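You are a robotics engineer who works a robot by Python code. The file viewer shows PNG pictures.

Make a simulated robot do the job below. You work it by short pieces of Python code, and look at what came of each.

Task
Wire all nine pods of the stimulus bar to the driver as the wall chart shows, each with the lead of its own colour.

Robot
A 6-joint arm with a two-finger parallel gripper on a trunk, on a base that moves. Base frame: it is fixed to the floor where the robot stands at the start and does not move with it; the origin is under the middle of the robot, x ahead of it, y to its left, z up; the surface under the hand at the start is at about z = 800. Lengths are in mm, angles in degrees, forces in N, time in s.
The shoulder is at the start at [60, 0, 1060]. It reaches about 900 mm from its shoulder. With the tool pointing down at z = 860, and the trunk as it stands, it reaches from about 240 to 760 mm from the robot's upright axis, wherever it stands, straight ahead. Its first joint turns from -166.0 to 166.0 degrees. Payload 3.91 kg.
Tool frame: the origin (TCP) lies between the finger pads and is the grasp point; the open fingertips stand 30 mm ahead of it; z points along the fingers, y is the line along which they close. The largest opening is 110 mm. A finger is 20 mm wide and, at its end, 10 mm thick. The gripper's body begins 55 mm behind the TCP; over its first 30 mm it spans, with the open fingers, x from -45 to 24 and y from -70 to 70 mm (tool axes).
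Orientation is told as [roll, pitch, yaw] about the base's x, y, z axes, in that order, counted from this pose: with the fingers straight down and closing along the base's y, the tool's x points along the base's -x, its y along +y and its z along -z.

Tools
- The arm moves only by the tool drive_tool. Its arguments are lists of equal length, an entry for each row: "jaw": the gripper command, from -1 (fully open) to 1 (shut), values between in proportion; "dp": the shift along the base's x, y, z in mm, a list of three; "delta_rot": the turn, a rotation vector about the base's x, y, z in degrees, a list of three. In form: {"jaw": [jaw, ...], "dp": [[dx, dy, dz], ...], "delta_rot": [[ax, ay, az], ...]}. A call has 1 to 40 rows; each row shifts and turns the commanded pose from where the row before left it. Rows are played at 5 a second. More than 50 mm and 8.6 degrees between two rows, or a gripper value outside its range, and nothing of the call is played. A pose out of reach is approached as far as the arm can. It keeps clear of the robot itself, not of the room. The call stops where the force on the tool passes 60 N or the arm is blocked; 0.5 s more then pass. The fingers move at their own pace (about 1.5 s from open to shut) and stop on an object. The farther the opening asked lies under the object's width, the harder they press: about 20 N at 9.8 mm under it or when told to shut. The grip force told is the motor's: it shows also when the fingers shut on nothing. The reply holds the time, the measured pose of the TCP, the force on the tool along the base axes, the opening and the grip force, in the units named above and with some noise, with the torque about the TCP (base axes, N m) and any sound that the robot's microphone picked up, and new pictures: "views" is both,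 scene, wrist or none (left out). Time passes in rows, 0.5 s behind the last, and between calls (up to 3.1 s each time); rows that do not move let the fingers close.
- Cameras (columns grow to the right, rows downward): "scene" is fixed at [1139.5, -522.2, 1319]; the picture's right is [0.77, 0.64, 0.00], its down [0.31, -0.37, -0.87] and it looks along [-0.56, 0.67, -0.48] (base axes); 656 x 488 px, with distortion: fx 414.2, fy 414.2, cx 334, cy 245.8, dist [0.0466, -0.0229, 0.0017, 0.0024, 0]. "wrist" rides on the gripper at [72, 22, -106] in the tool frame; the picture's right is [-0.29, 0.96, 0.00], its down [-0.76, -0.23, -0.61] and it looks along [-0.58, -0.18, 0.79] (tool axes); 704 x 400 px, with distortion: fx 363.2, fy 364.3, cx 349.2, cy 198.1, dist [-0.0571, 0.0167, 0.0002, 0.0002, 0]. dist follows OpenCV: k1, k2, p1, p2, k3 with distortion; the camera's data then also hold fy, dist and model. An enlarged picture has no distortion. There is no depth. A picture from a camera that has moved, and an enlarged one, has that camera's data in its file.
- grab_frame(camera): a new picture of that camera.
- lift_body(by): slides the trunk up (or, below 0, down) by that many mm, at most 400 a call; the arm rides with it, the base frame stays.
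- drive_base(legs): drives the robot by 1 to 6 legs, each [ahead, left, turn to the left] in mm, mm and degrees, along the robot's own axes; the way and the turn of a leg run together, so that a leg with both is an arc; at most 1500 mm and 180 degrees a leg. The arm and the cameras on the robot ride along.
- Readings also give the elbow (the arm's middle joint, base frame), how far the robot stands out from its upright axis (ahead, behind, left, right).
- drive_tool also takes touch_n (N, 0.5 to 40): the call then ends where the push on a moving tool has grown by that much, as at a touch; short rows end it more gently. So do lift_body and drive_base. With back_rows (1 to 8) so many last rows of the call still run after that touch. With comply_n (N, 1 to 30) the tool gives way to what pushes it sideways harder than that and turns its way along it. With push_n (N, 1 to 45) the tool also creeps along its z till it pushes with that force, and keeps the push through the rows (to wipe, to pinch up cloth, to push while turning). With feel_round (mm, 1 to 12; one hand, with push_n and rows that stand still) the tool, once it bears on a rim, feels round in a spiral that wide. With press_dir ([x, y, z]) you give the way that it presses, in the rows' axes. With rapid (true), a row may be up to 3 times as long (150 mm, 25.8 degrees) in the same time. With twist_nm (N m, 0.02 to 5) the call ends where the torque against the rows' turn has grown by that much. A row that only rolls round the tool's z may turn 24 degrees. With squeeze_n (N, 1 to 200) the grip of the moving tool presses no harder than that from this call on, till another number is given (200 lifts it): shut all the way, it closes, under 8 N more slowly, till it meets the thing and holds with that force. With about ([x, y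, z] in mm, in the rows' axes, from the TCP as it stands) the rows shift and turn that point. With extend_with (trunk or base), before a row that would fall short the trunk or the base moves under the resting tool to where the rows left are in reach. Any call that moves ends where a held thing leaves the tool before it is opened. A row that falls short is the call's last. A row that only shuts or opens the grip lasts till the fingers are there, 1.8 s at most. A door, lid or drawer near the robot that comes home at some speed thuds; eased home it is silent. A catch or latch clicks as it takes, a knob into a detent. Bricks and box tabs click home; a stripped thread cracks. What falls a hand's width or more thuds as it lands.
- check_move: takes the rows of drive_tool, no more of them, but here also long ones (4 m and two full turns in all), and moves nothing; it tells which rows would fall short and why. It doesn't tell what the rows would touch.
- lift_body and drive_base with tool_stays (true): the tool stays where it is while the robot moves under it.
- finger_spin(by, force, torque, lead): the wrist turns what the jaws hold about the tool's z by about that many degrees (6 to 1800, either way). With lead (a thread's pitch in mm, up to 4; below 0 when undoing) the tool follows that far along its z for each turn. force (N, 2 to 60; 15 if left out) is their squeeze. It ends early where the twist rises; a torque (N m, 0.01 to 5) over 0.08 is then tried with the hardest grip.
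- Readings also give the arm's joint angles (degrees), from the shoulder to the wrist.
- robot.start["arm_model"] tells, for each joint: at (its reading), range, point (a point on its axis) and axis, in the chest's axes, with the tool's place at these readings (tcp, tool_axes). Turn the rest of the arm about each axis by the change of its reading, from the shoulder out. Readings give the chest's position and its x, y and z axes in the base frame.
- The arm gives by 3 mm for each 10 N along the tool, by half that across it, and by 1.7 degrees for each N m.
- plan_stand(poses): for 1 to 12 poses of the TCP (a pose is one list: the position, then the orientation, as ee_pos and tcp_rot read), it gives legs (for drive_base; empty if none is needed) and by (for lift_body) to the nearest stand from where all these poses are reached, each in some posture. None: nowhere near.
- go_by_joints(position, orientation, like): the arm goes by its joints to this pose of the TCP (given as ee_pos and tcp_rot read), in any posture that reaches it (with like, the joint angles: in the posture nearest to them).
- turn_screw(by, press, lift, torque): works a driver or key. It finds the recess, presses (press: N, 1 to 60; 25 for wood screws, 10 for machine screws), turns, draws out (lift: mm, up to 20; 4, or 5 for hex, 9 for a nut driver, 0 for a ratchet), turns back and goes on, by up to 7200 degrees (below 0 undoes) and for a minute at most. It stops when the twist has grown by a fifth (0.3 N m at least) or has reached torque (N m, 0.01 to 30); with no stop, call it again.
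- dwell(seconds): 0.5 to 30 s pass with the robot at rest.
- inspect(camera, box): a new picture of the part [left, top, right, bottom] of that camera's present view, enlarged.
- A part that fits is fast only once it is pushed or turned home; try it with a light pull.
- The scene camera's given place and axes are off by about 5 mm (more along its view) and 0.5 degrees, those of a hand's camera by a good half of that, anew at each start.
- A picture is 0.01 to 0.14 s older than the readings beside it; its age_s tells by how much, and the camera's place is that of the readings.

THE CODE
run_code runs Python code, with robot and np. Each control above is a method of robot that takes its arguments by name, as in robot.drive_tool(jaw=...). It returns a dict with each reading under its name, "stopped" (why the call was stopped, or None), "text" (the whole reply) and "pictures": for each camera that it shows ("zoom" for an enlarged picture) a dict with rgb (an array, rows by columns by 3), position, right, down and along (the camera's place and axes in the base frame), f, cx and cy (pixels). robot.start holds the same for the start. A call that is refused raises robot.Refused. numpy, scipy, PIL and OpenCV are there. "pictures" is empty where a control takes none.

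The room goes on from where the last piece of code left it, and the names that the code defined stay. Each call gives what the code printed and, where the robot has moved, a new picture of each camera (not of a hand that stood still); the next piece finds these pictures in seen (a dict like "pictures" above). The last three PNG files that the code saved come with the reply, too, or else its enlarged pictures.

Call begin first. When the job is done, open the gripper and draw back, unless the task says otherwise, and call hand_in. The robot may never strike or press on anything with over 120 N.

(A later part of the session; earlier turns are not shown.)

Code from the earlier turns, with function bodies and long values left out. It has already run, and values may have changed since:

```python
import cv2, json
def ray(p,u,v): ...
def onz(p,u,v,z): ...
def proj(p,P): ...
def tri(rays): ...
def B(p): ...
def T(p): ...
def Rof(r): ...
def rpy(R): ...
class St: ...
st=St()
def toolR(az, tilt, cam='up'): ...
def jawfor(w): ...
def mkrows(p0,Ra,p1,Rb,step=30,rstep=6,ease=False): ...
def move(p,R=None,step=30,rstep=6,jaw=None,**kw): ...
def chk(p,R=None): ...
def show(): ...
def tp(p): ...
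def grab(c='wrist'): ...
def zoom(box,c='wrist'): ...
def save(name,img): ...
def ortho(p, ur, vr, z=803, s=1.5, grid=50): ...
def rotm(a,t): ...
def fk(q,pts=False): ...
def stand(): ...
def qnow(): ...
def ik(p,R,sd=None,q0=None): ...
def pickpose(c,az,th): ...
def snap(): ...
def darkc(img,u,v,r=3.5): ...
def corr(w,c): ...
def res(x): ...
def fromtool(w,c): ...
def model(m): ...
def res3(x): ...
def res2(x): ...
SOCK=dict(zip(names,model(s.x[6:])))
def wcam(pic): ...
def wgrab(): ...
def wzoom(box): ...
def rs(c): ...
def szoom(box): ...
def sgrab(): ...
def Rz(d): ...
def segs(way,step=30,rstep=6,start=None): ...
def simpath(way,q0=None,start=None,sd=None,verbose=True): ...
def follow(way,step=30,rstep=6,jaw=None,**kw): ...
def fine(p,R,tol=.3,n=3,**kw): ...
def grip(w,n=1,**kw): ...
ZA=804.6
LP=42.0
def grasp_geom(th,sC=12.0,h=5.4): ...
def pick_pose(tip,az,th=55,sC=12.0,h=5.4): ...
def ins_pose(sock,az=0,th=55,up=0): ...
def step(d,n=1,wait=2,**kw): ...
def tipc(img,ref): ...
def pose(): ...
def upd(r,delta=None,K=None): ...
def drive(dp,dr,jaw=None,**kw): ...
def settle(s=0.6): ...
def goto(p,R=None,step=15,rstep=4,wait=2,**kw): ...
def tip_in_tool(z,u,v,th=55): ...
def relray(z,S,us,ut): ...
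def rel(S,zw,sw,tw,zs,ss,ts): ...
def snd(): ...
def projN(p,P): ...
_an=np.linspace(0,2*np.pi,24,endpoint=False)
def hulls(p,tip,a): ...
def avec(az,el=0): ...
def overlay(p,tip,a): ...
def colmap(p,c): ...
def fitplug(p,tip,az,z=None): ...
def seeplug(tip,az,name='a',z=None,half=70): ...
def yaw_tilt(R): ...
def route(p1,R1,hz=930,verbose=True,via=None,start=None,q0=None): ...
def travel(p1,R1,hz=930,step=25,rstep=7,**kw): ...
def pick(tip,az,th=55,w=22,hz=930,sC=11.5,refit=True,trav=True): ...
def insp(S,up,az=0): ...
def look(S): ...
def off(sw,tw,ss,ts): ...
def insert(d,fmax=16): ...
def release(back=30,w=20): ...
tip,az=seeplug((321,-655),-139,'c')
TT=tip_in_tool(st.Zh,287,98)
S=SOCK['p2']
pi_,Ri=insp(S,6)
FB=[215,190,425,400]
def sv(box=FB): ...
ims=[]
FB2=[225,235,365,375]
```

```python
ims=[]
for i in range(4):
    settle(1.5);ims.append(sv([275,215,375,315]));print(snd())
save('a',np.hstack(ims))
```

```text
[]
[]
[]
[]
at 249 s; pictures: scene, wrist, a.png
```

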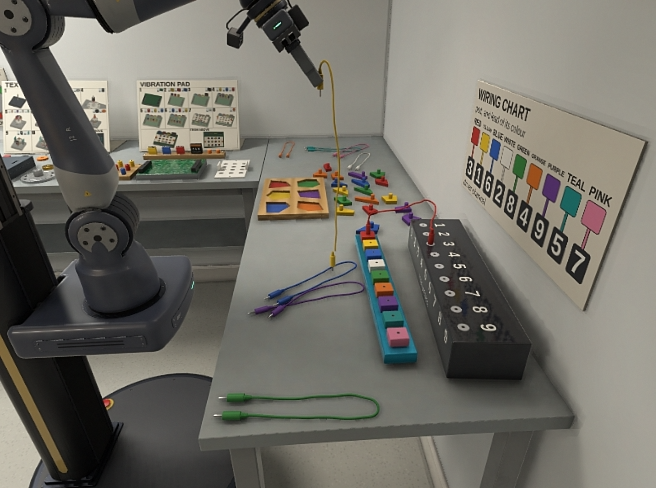

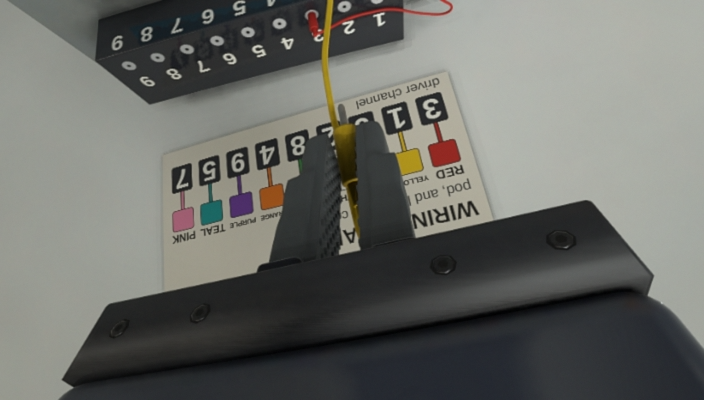

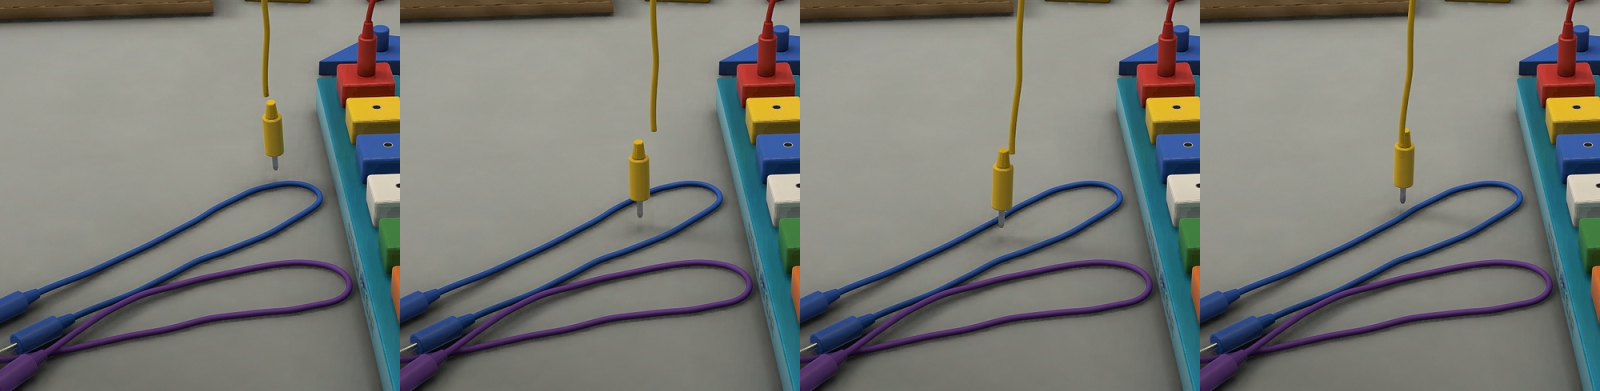

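```python
goto((420,-250,1235),Ri,step=8,wait=0);goto((385,-160,1235),Ri,step=6,wait=6);show()
ims=[sv([235,170,395,330])]
goto((385,-175,1190),Ri,step=6,wait=2);ims.append(sv([235,170,395,330]))
goto((410,-300,1080),Ri,step=10,wait=0);goto((440,-400,960),Ri,step=10);ims.append(sv([235,170,395,330]))
save('a',np.hstack(ims));show()
```

```text
t 260.9 p [ 385.09 -160.01 1234.17] z [ 0.57 -0.   -0.82] x [-0.82 -0.   -0.57] F [-0.08 -0.17 -0.48] open 10.8 gf 20.2 q [-48.0, 2.8, 0.0, 67.3, -24.9, 85.0, 43.7]
t 272.6 p [ 440.62 -399.1   960.27] z [ 0.58  0.   -0.82] x [-0.82  0.   -0.58] F [-0.09  0.03 -0.26] open 10.8 gf 19.9 q [1.1, 2.9, 0.0, 115.9, 3.3, 26.1, -4.5]
at 273 s; pictures: scene, wrist, a.png
```

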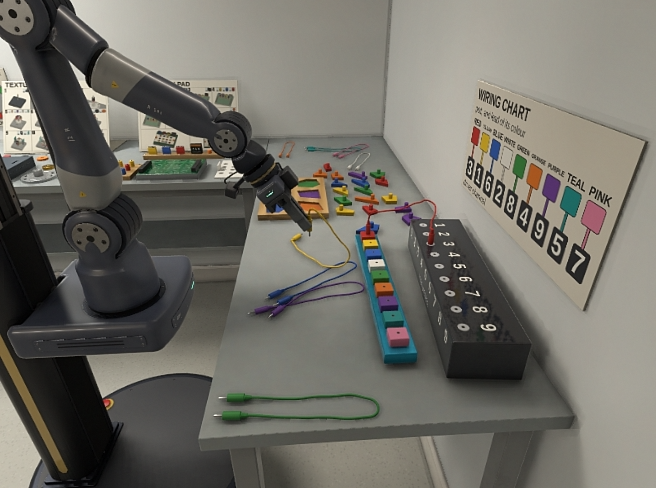

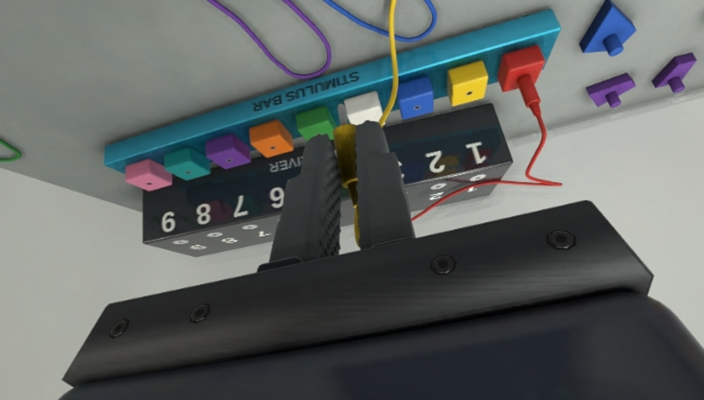

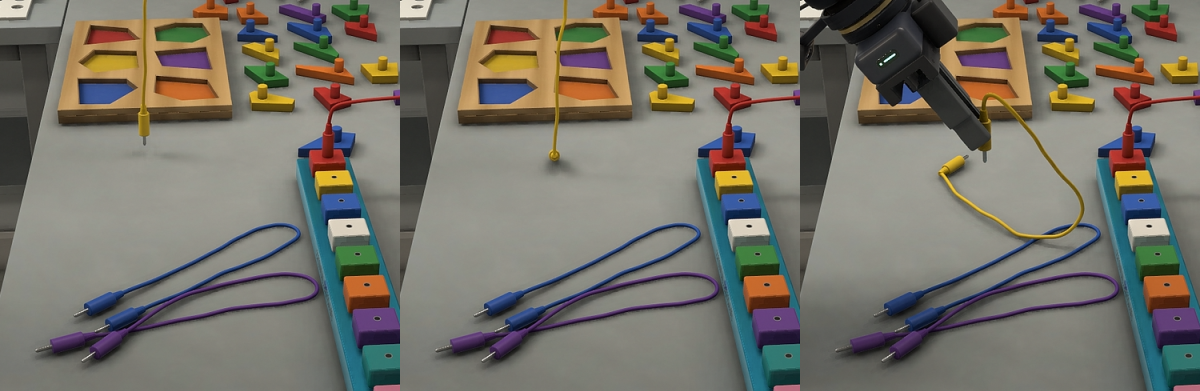

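```python
goto(pi_+[0,-10,50],Ri,step=12,wait=0);goto(pi_+[0,0,15],Ri,step=10,wait=0);goto(pi_,Ri,step=5);show()
save('a',szoom([270,170,470,330])['rgb']);look(S)
```

```text
t 279.1 p [ 587.4  -308.51  894.44] z [ 0.57  0.   -0.82] x [-0.82 -0.   -0.57] F [-0.13 -0.04  0.15] open 10.8 gf 19.6 q [-11.9, 31.3, 0.0, 93.1, -16.4, 22.2, 24.2]
wrist sock [185.88 186.88] tip [193.51 247.54] scene sock [614.9 271.5] tip [614.16 224.83]
at 279 s; pictures: scene, wrist, a.png, b.png
```

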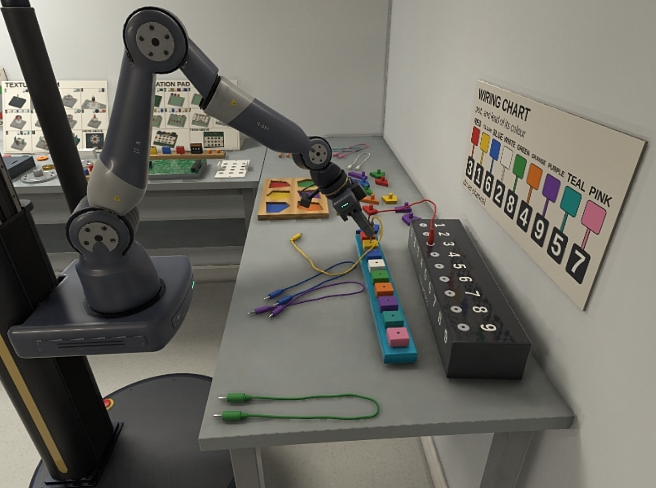

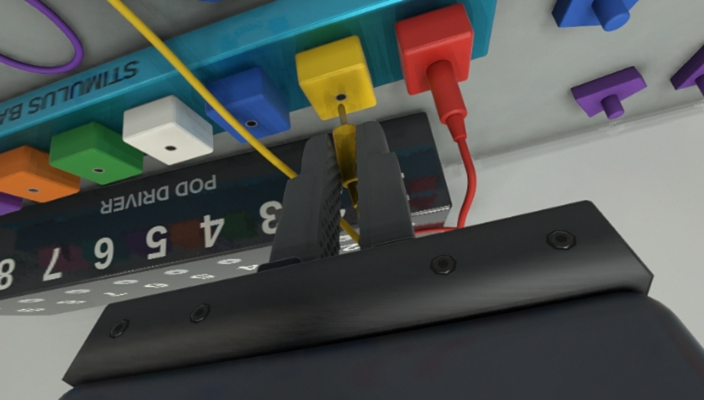

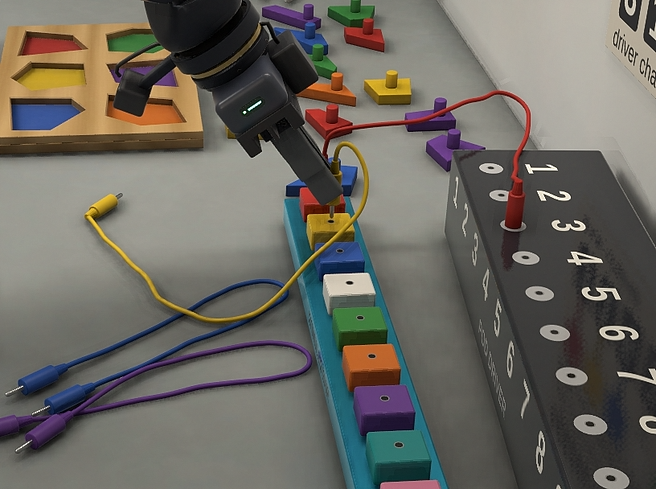

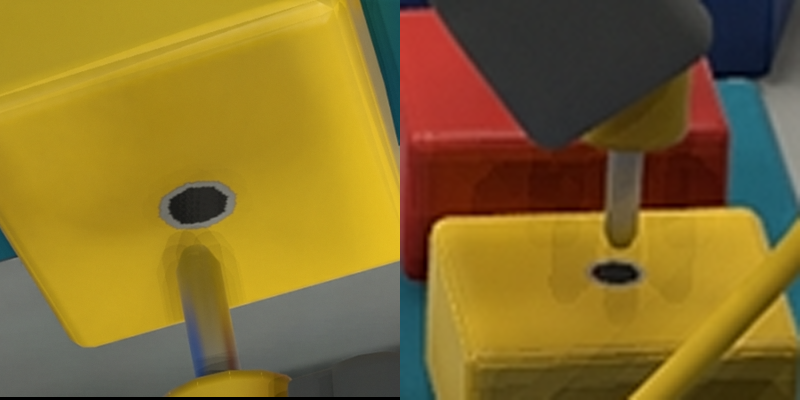

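```python
d=off((198,205),(194,246),(616,272),(620,247))
ok=insert(d)
def survey(c,ur=(330,620),vr=(-420,-80),name='a',z=960):
    travel((c[0]+35,c[1]-25,z),toolR(0,-10,'down'),hz=z);settle()
    W=wgrab();save(name,ortho(W,ur,vr,z=ZA,s=2.0));return W
if ok:
    release();show();survey((430,-190))
    save('b',szoom([270,170,470,330])['rgb'])
```

```text
offset [ 0.12 -0.89  3.31] miss 0.04
0.4:-0,0,0.1 | 1.7:-0,-0,0.7 | 3.4:-0,-1,1.3 | 4.8:0,-1,2.5 | 5.9:-1,-1,3.1 | 7.1:0,-2,2.8 | 8.5:-1,-2,3.5 | 9.6:-2,-4,5.8 | 10.3:-2,-2,5.9 | 11.1:-0,-2,8.1 | 12.0:-3,-2,10.4 | 13.2:-2,-4,7.8*['heard: snap'] | 14.7:0,-2,8.7 | 15.7:-1,-2,10.9 | 16.4:-2,-2,13.5 | 17.0:-3,-2,17.0
snap True
t 298.9 p [ 554.41 -307.31  900.4 ] z [ 0.57 -0.01 -0.82] x [-0.82 -0.   -0.57] F [ 0.   -0.57 -0.1 ] open 19.7 gf 0.0 q [-13.3, 27.1, 0.0, 99.2, -20.4, 20.8, 29.4]
route margin 31 jump 4 yaw 0 mode 0 [-22.  31.  74.   4.  84.  21.]
at 304 s; pictures: scene, wrist, a.png, b.png
```

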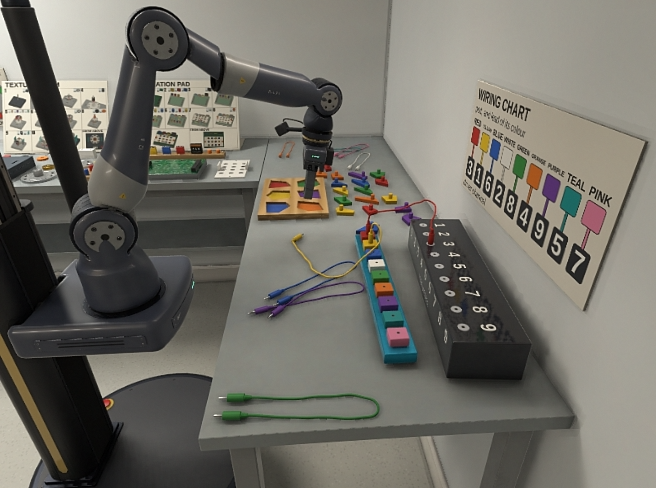

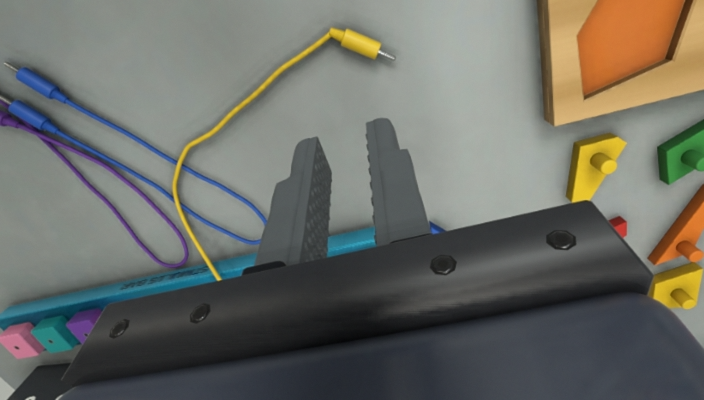

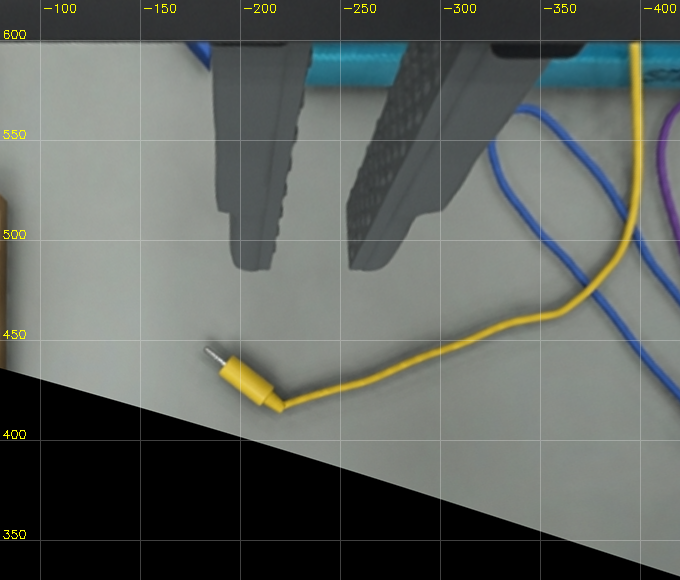

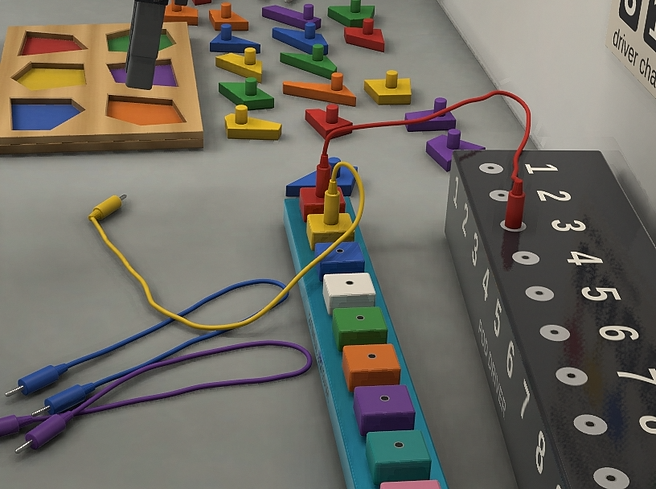

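```python
tip,az=seeplug((446,-183),52,None)
pick(tip,az,hz=930)
```

```text
plug [ 446.61 -181.5   804.6 ] az 52.3 score 0.91
route margin 26 jump 6 yaw -128 mode 0 [ -9.  24. 126. 112.  38.  34.]
plug [ 446.24 -181.1   804.6 ] az 52.1 score 0.92
touch dz 0.2 [ 0.32 -0.09  2.76] open 11.1 19.8
t 321.1 p [ 414.93 -220.43  854.91] z [ 0.5   0.65 -0.57] x [0.35 0.45 0.82] F [-0.01  0.85  0.4 ] open 11.1 gf 19.7 q [-9.0, 27.4, 0.0, 126.6, 115.7, 39.5, 28.8]
at 321 s; pictures: scene, wrist, a.png, b.png
```

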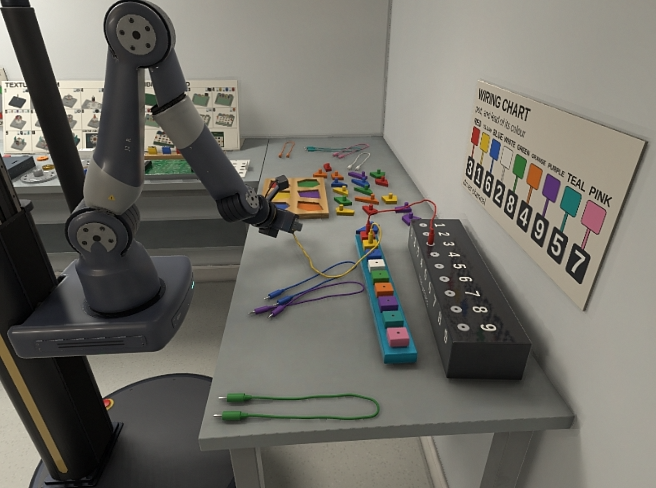

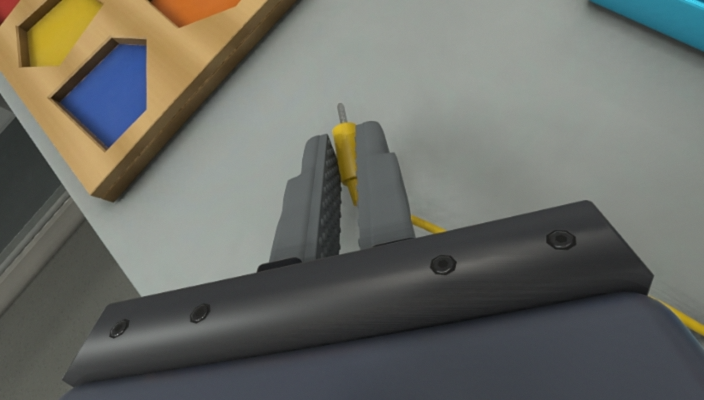

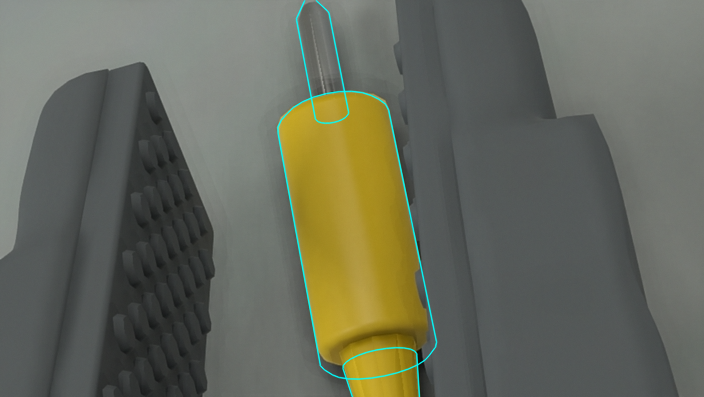

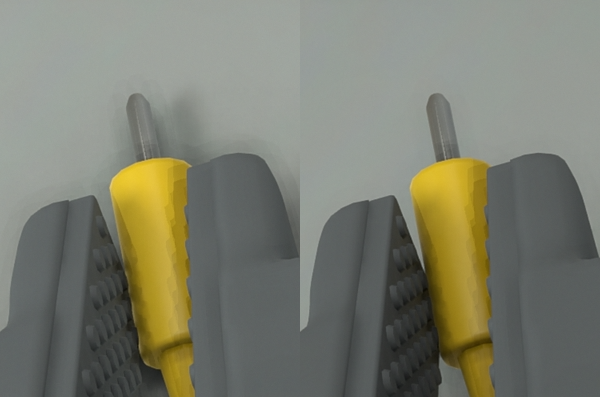

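```python
TT=tip_in_tool(st.Zh,285,95);print(TT)
S=SOCK['d1'];pi_,Ri=insp(S,6)
FB=[300,110,520,330]
ims=[]
travel((520,-180,1060),Ri,hz=960,step=15,rstep=6);ims.append(sv(FB))
for P in [(610,-110,1120),(690,-170,1060),(705,-270,1000)]:
    goto(P,Ri,step=12);ims.append(sv(FB));show()
save('a',np.hstack(ims))
```

```text
[12.21 -0.69 51.26]
route margin 26 jump 7 yaw 128 mode 0 [-32.  17.  81. -22.  53.  40.]
t 334.7 p [ 610.41 -111.25 1119.72] z [ 0.57 -0.   -0.82] x [-0.82  0.   -0.57] F [-0.02  0.37 -0.23] open 11.1 gf 19.8 q [-33.3, 34.6, 0.0, 46.8, -19.2, 69.3, 34.7]
t 337.4 p [ 691.24 -170.1  1058.68] z [ 0.57  0.   -0.82] x [-0.82 -0.   -0.57] F [-0.16 -0.32 -0.18] open 11.1 gf 20.1 q [-23.7, 42.9, 0.0, 43.7, -14.5, 61.4, 25.9]
t 339.8 p [ 705.61 -269.73 1000.44] z [ 0.58 -0.   -0.82] x [-0.82  0.   -0.58] F [ 0.42 -0.06 -0.11] open 11.1 gf 20.6 q [-13.6, 41.2, 0.0, 56.6, -10.0, 48.1, 17.3]
at 340 s; pictures: scene, wrist, a.png
```

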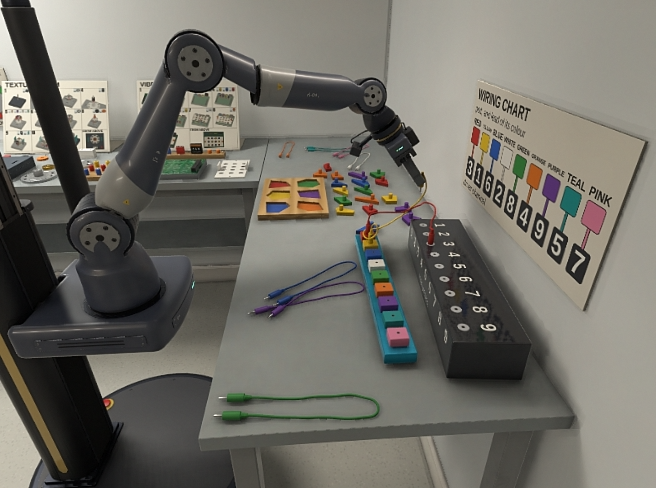

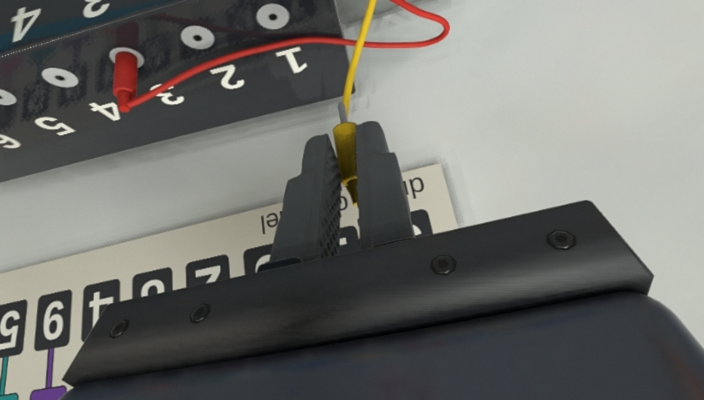

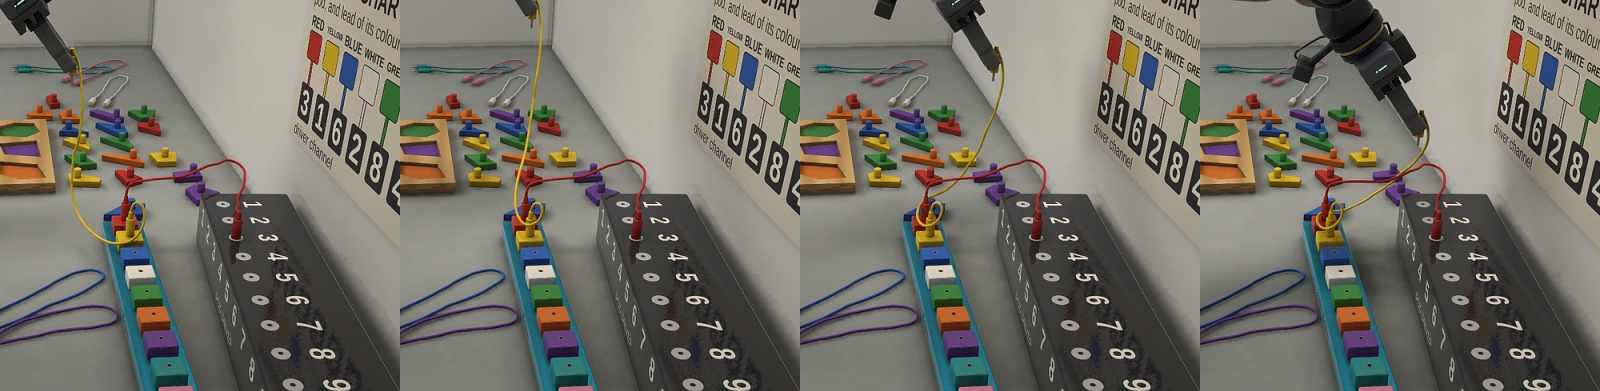

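```python
goto(pi_+[0,0,25],Ri,step=10,wait=0);goto(pi_,Ri,step=5);show()
save('a',szoom([335,165,475,275])['rgb']);look(S)
```

```text
t 343.2 p [ 713.07 -300.1   933.2 ] z [ 0.57  0.   -0.82] x [-0.82 -0.   -0.57] F [ 0.19 -0.05 -0.24] open 11.1 gf 20.3 q [-10.3, 44.8, 0.0, 62.4, -8.2, 38.6, 14.1]
wrist sock [177.71 178.6 ] tip [189.73 241.87] scene sock [607.53 256.  ] tip [608.24 202.29]
at 343 s; pictures: scene, wrist, a.png, b.png
```

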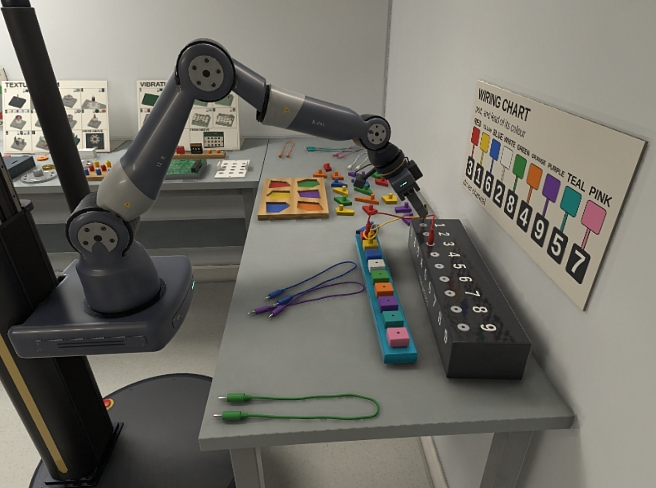

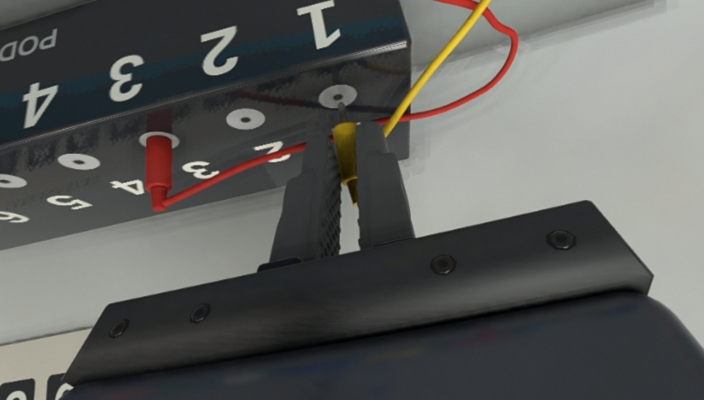

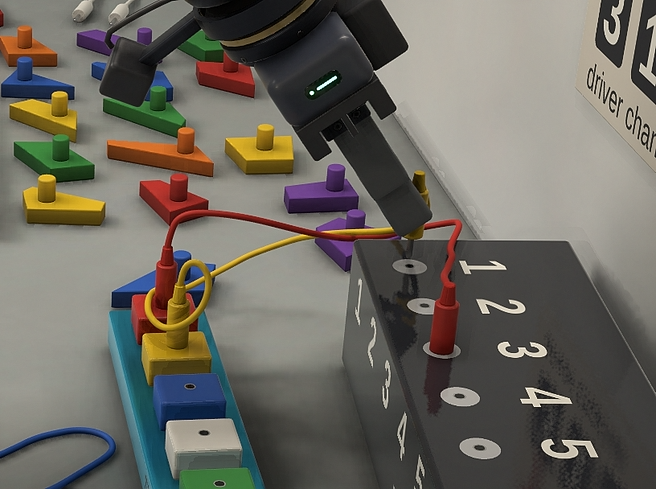

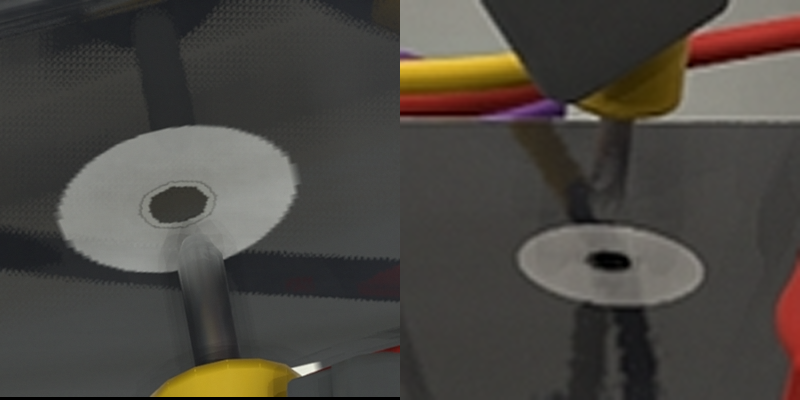

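```python
d=off((178,203),(190,237),(608,260),(607,225))
ok=insert(d)
if ok:
    release();goto(pose()[0]+[-70,-20,70],step=15);show()
    save('b',szoom([335,165,475,275])['rgb'])
```

```text
offset [-0.4   0.51  3.57] miss 0.11
-0.1:-0,-0,-0.2 | 1.7:0,-0,-0.2 | 3.3:1,-0,1.0 | 4.3:2,-1,2.2 | 5.7:1,-2,4.0 | 7.2:1,-2,2.5 | 8.4:1,-2,3.1 | 9.4:1,-2,4.9 | 10.5:1,-2,6.3 | 11.5:0,-2,8.0 | 12.2:0,-2,9.7 | 13.0:0,-4,8.8 | 14.1:1,-3,7.8*['heard: snap'] | 15.0:1,-2,9.6 | 15.7:1,-2,12.0 | 16.2:0,-2,15.3 | 16.6:-0,-4,17.5
snap True
t 366.7 p [ 609.68 -319.6  1002.32] z [ 0.57 -0.   -0.82] x [-0.82 -0.   -0.57] F [-0.19 -0.09  0.19] open 19.7 gf 0.0 q [-10.0, 25.2, 0.0, 80.9, -8.2, 39.5, 13.7]
at 367 s; pictures: scene, wrist, b.png
```

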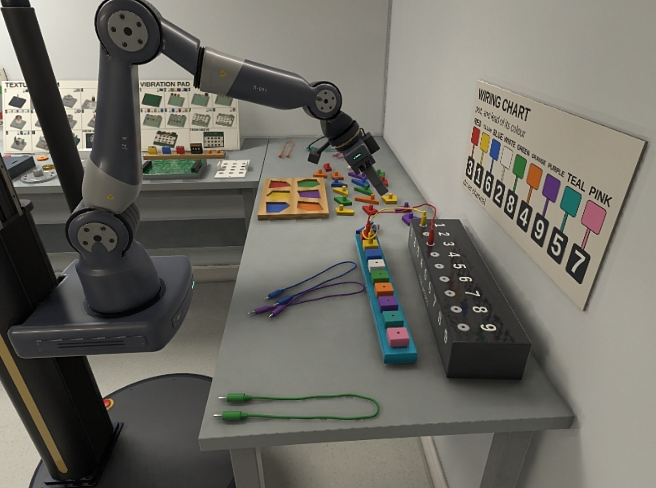

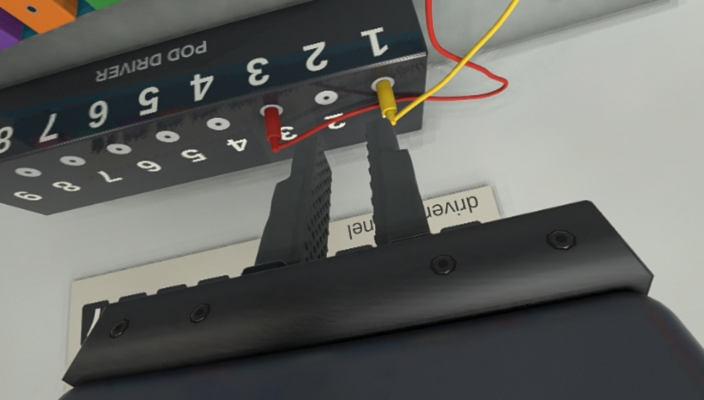

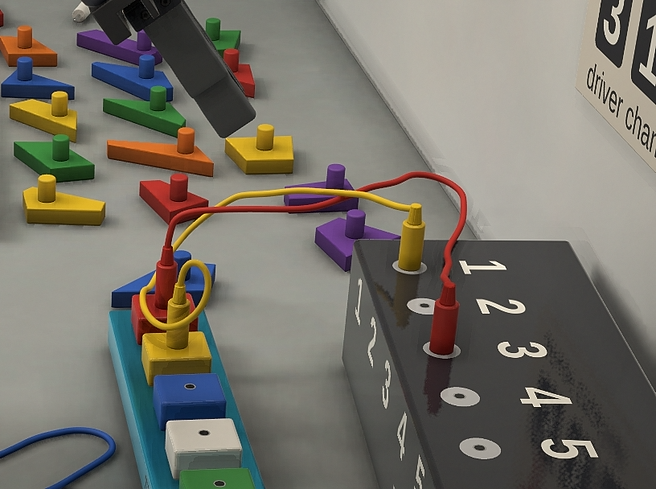

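```python
travel((430,-390,1030),toolR(0,0,'down'),hz=1010)
def lift(to):
    r=robot.lift_body(by=float(to-stand()[3]));upd(r)
    if r['stopped']:print('STOP',r['stopped'])
def base_to(u,v,h,turn_first=False):
    s_=stand();legs=[]
    d=np.array([u-s_[0],v-s_[1],0]);dh=h-s_[2]
    if turn_first: l=Rz(-h)@d;legs=[[0,0,dh],[l[0],l[1],0]]
    else: l=Rz(-s_[2])@d;legs=[[l[0],l[1],0],[0,0,dh]]
    legs=[[float(x) for x in g] for g in legs if np.abs(g).max()>1]
    r=robot.drive_base(legs=legs);upd(r);print('base',r['stopped'],stand(),snd())
lift(1080);base_to(20,-10,45);show()
save('a',szoom([60,150,330,400])['rgb'])
```

```text
route margin 33 jump 4 yaw -0 mode 0 [-1. 12. 86. -0. 82. -0.]
base None [  22.22  -12.93   44.9  1079.9 ] []
t 377.7 p [ 326.52  298.35 1159.8 ] z [ 0. -0. -1.] x [-0.7  -0.72  0.  ] F [-0.14 -0.43  0.1 ] open 19.7 gf 0.1 q [-0.9, 12.4, 0.0, 85.8, -0.2, 82.0, 0.0]
at 378 s; pictures: scene, wrist, a.png
```

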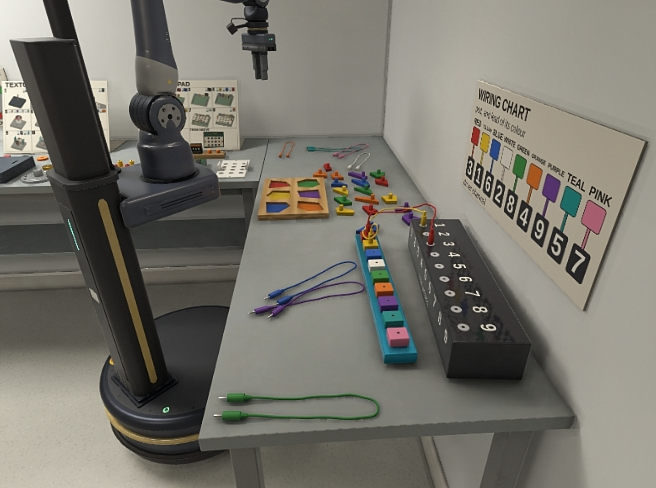

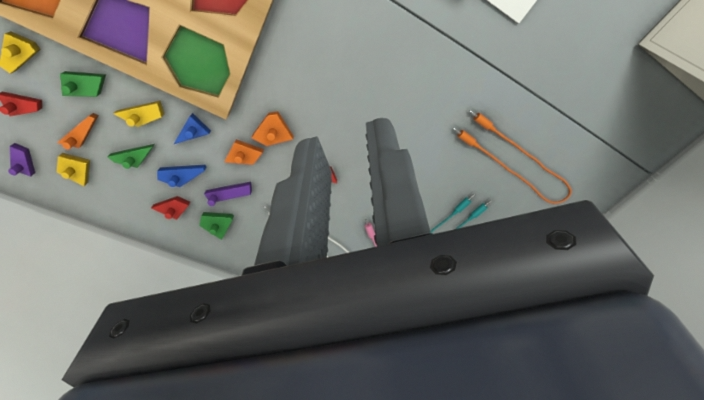

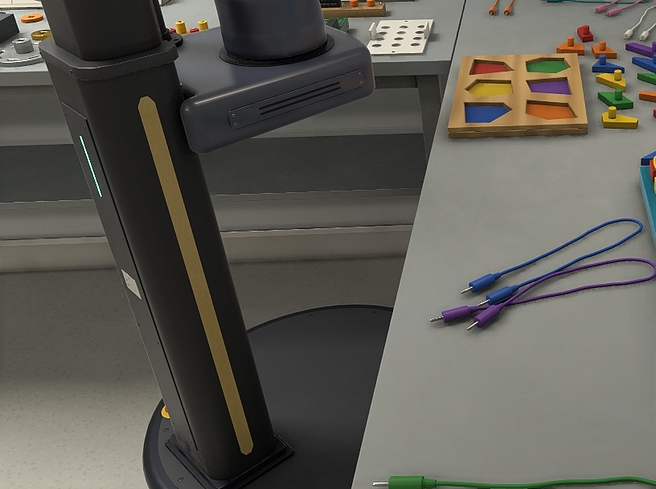

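```python
def grasp_geom(th,sC=12.0,h=5.4):
    t=np.radians(th);a=np.array([np.cos(t),0,np.sin(t)]);b=np.array([np.sin(t),0,-np.cos(t)])
    return np.array([-10 if th>=0 else 10,0,30.])+(LP-sC)*a+h*b,a
travel((590,400,960),toolR(50,10,'down'),hz=1000);settle()
W=wgrab();save('a',ortho(W,(480,800),(230,700),z=ZA,s=2));show()
tip,az=seeplug((622,331),-108,'b')
print(ik(*pick_pose(tip,az,0,4)))
```

```text
route margin 33 jump 3 yaw 4 mode 0 [ 10.  59.  48.   3.  63. -17.]
t 385.5 p [589.63 400.54 960.03] z [ 0.11  0.14 -0.98] x [-0.63 -0.76 -0.18] F [ 0.2   0.17 -0.26] open 19.7 gf 0.0 q [10.5, 59.0, 0.0, 48.8, 3.2, 62.5, -17.0]
plug [620.86 329.36 804.6 ] az -111.4 score 0.82
(array([ 14.91,  78.45,  32.71,  -0.04,  68.86, -38.55]), np.float64(30.71220997215069))
at 386 s; pictures: scene, wrist, a.png, b.png
```

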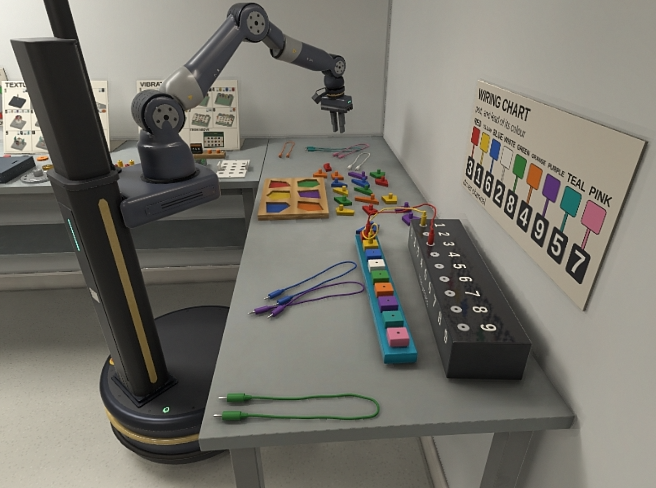

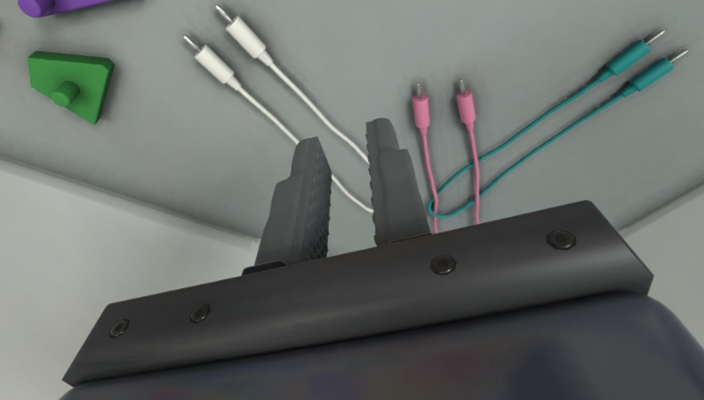

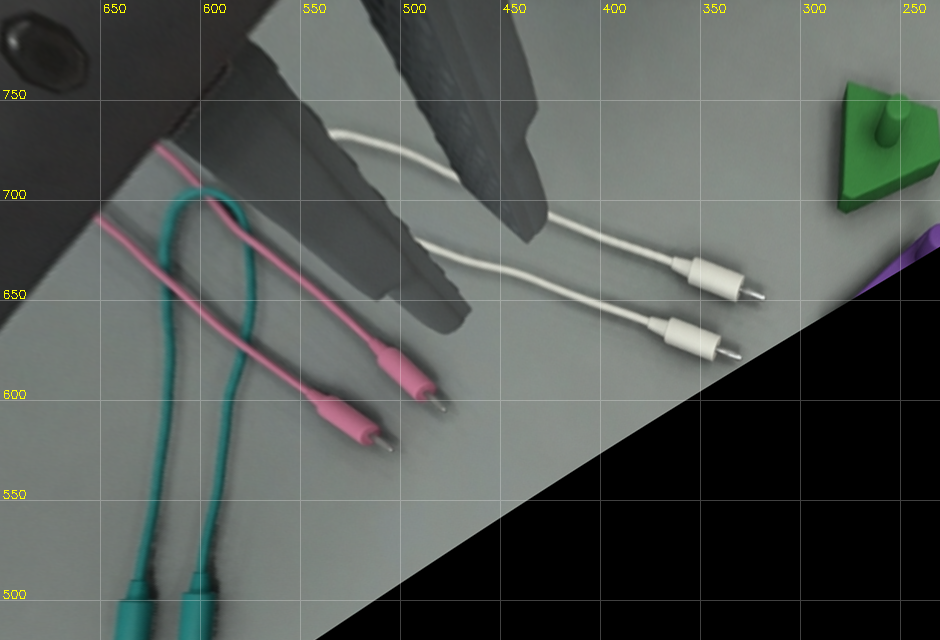

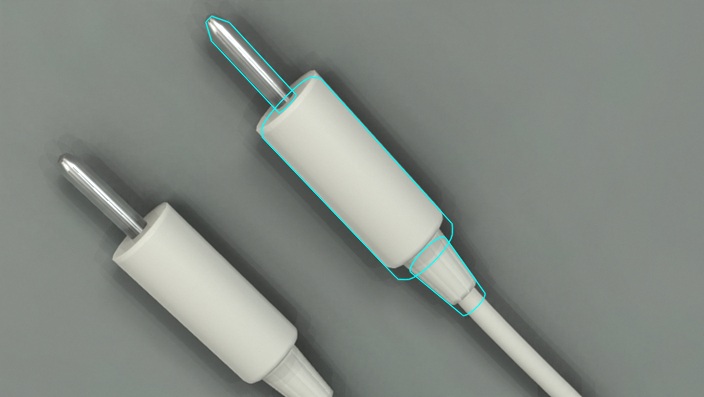

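```python
def hulls(p,tip,a):
    e1=np.cross(a,[0.3,0.2,1.] if abs(a[2])<.9 else [1,0,0.]);e1/=np.linalg.norm(e1);e2=np.cross(a,e1);ring=np.outer(np.cos(_an),e1)+np.outer(np.sin(_an),e2)
    out=[]
    for prof in ([(14,5.8),(14.3,6),(39.2,6),(40,5.2)],[(40,3.8),(49,2.5)],[(0,.6),(2,1.8),(14,1.8)]):
        P=np.vstack([tip-a*s_+ring*r_ for s_,r_ in prof]);out.append(cv2.convexHull(projN(p,P).astype(np.float32))[:,0])
    return out
pick(tip,az,th=0,sC=5,hz=920,refit=False)
p,R=pose()
for c in [(600,420,1000),(560,400,1150),(480,380,1300),(430,330,1330)]: print(c,ik(c,R))
```

```text
route margin 31 jump 2 yaw 18 mode 0 [ 15.  74.  34.  -0.  72. -39.]
touch dz 0.5 [ 0.28 -0.32  2.54] open 10.8 20.2
t 399.1 p [631.24 354.4  860.13] z [-0. -0. -1.] x [-0.37 -0.93  0.  ] F [ 0.72 -1.41 -0.5 ] open 10.8 gf 20.4 q [15.0, 75.2, 0.0, 33.6, 0.0, 71.1, -38.8]
(600, 420, 1000) (array([  8.67,  68.45,  22.89,  -0.09,  88.77, -32.27]), np.float64(20.89476120990331))
(560, 400, 1150) (array([  7.96,  55.85,  21.44,  -0.09, 102.82, -31.58]), np.float64(12.18314961354882))
(480, 380, 1300) (array([  4.58,  46.16,  12.32,  -0.09, 121.64, -28.22]), np.float64(-6.643353831121956))
(430, 330, 1330) (array([  5.27,  30.77,  32.24,  -0.09, 117.11, -28.91]), np.float64(-2.113525535721422))
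at 399 s; pictures: scene, wrist, b.png
```

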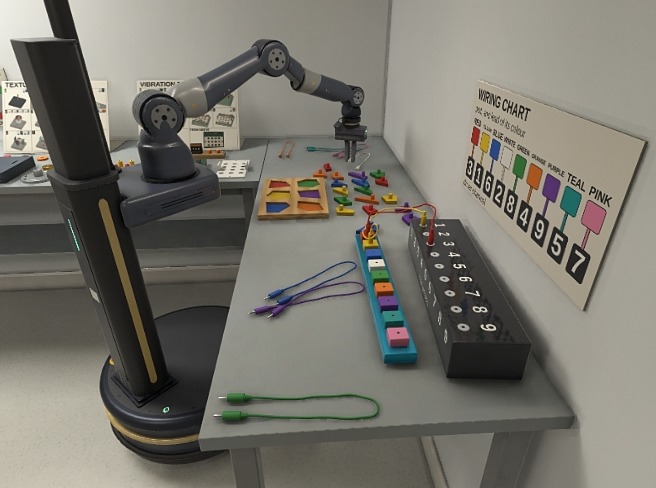

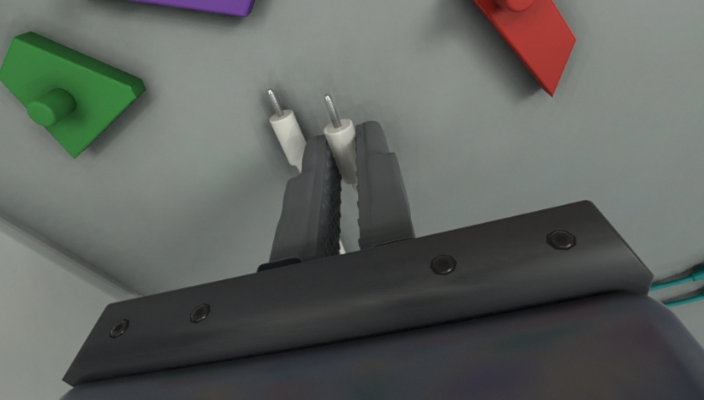

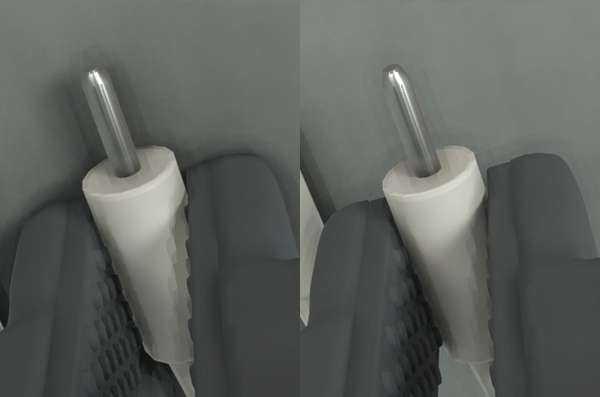

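```python
lift(1148);show()
Rc=toolR(-125,-40,'up')
way=[((630,420,1020),toolR(-115,-15,'up')),((625,390,1200),Rc),((625,370,1300),Rc),((600,360,1345),Rc)]
mm,mj,q=simpath(way)
ims=[]
if mm>2:
    follow(way[:2],step=14);ims.append(sv([290,60,410,200]))
    follow(way[2:],step=8);settle(1);ims.append(sv([290,60,410,200]));show()
    save('a',np.hstack(ims))
```

```text
t 400.6 p [630.26 354.99 927.1 ] z [-0. -0. -1.] x [-0.37 -0.93  0.  ] F [0.14 0.28 0.  ] open 10.8 gf 20.1 q [15.0, 75.2, 0.0, 33.7, 0.0, 71.0, -38.8]
margin 33 maxjump 3 min|q6| 47 end [ 19.  33.  46.  20.  66. -31.]
t 412.1 p [ 600.99  359.23 1345.06] z [ 0.37  0.53 -0.76] x [-0.44 -0.63 -0.64] F [-0.06  0.06 -0.61] open 10.8 gf 20.3 q [19.1, 33.3, 0.0, 45.9, 20.2, 65.8, -31.7]
at 413 s; pictures: scene, wrist, a.png
```

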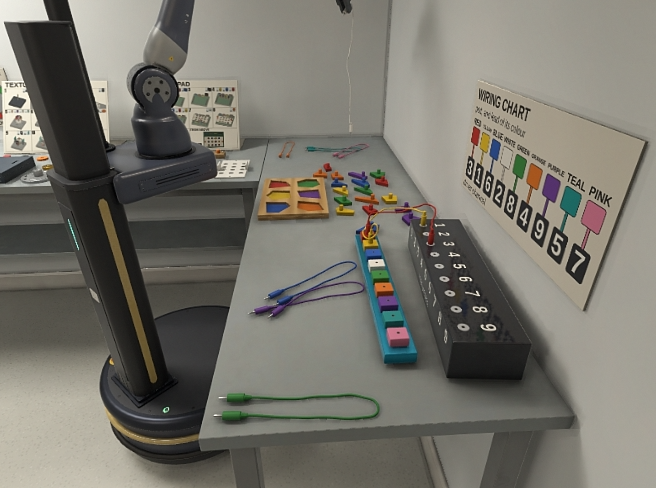

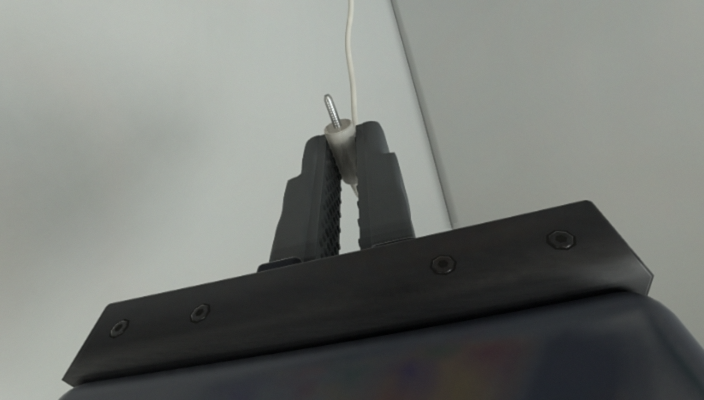

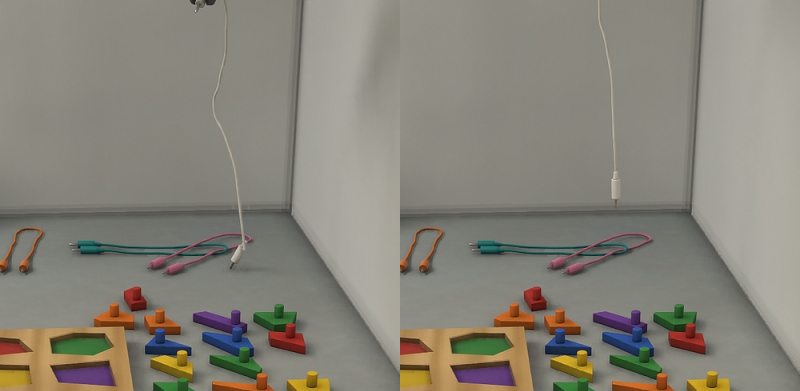

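```python
Rl=toolR(-95,0,'up');Rm=toolR(-150,-30,'up')
wayA=[((520,120,1345),toolR(-140,-35,'up')),((420,-130,1330),Rm)]
wayB=[((420,-135,1240),toolR(-130,-20,'up')),((418,-200,1200),toolR(-115,-12,'up')),((412,-360,1130),toolR(-100,-5,'up')),((405,-500,1000),Rl),((400,-590,880),Rl),((400,-600,850),Rl)]
mm,mj,q=simpath(wayA+wayB)
if mm>2:
    follow(wayA,step=12,rstep=3);settle(3);show();ims=[sv([215,150,425,360])]
    follow(wayB[:3],step=10,rstep=3);ims.append(sv([215,150,425,360]));show()
    save('a',np.hstack(ims))
```

```text
margin -99 maxjump 29 min|q6| 64 end [ 107.  112.  -24.   -0.   99. -147.]
at 413 s; pictures: none, as the robot has not moved
```

```python
def base_to(u,v,h,turn_first=False,**kw):
    s_=stand();legs=[]
    d=np.array([u-s_[0],v-s_[1],0]);dh=h-s_[2]
    if turn_first: l=Rz(-h)@d;legs=[[0,0,dh],[l[0],l[1],0]]
    else: l=Rz(-s_[2])@d;legs=[[l[0],l[1],0],[0,0,dh]]
    legs=[[float(x) for x in g] for g in legs if np.abs(g).max()>1]
    r=robot.drive_base(legs=legs,**kw);upd(r);print('base',r['stopped'],stand(),snd())
mm,mj,q=simpath(wayA)
if mm>2:
    follow(wayA,step=12,rstep=3);settle(1);show()
    base_to(-5,-389,0,turn_first=True,tool_stays=True);show()
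    simpath(wayB)
```

```text
margin 32 maxjump 4 min|q6| 64 end [ 83.   5.  81.  28.  83. -69.]
t 428.6 p [ 419.48 -129.05 1328.89] z [ 0.43  0.26 -0.86] x [-0.75 -0.43 -0.5 ] F [ 0.23 -0.13 -0.4 ] open 10.8 gf 20.0 q [83.1, 4.9, 0.0, 81.1, 28.2, 83.2, -69.3]
base None [  -3.63 -391.91   -0.1  1148.4 ] []
t 443.4 p [ 420.23 -130.01 1328.2 ] z [ 0.43  0.26 -0.86] x [-0.75 -0.43 -0.5 ] F [ 0.   -0.57 -0.4 ] open 10.8 gf 20.3 q [-36.8, 5.7, 0.0, 80.6, -3.2, 63.6, 7.3]
margin 45 maxjump 4 min|q6| 25 end [  31.   57.   98.   -0.   25. -116.]
at 444 s; pictures: scene, wrist
```

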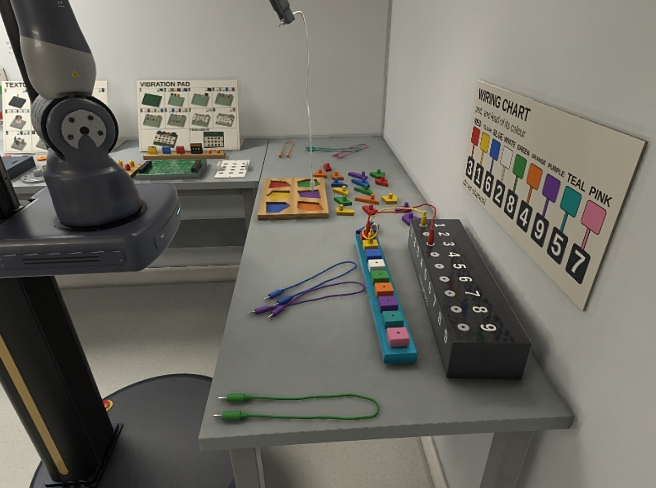

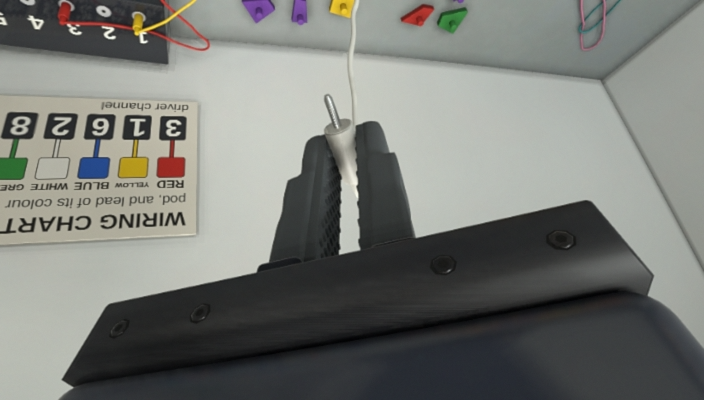

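```python
goto((400,-200,1320),Rm,step=5);settle(2)
wayB=[((400,-200,1245),toolR(-130,-20,'up')),((405,-250,1200),toolR(-115,-12,'up')),((410,-390,1130),toolR(-100,-5,'up')),((405,-520,1000),Rl),((400,-600,880),Rl),((400,-610,850),Rl)]
ims=[sv([215,150,425,360])]
follow(wayB[:2],step=8,rstep=3);ims.append(sv([215,150,425,360]))
follow(wayB[2:4],step=10,rstep=3);ims.append(sv([215,190,425,400]))
follow(wayB[4:],step=10,rstep=3);ims.append(sv([215,190,425,400]));show()
save('a',np.hstack(ims))
```

```text
t 471.0 p [ 399.82 -609.54  850.16] z [-0. -0. -1.] x [-0.09 -1.    0.  ] F [-0.14 -0.57 -0.1 ] open 10.8 gf 20.0 q [32.5, 56.7, 0.0, 97.7, -0.2, 25.6, -117.1]
at 471 s; pictures: scene, wrist, a.png
```

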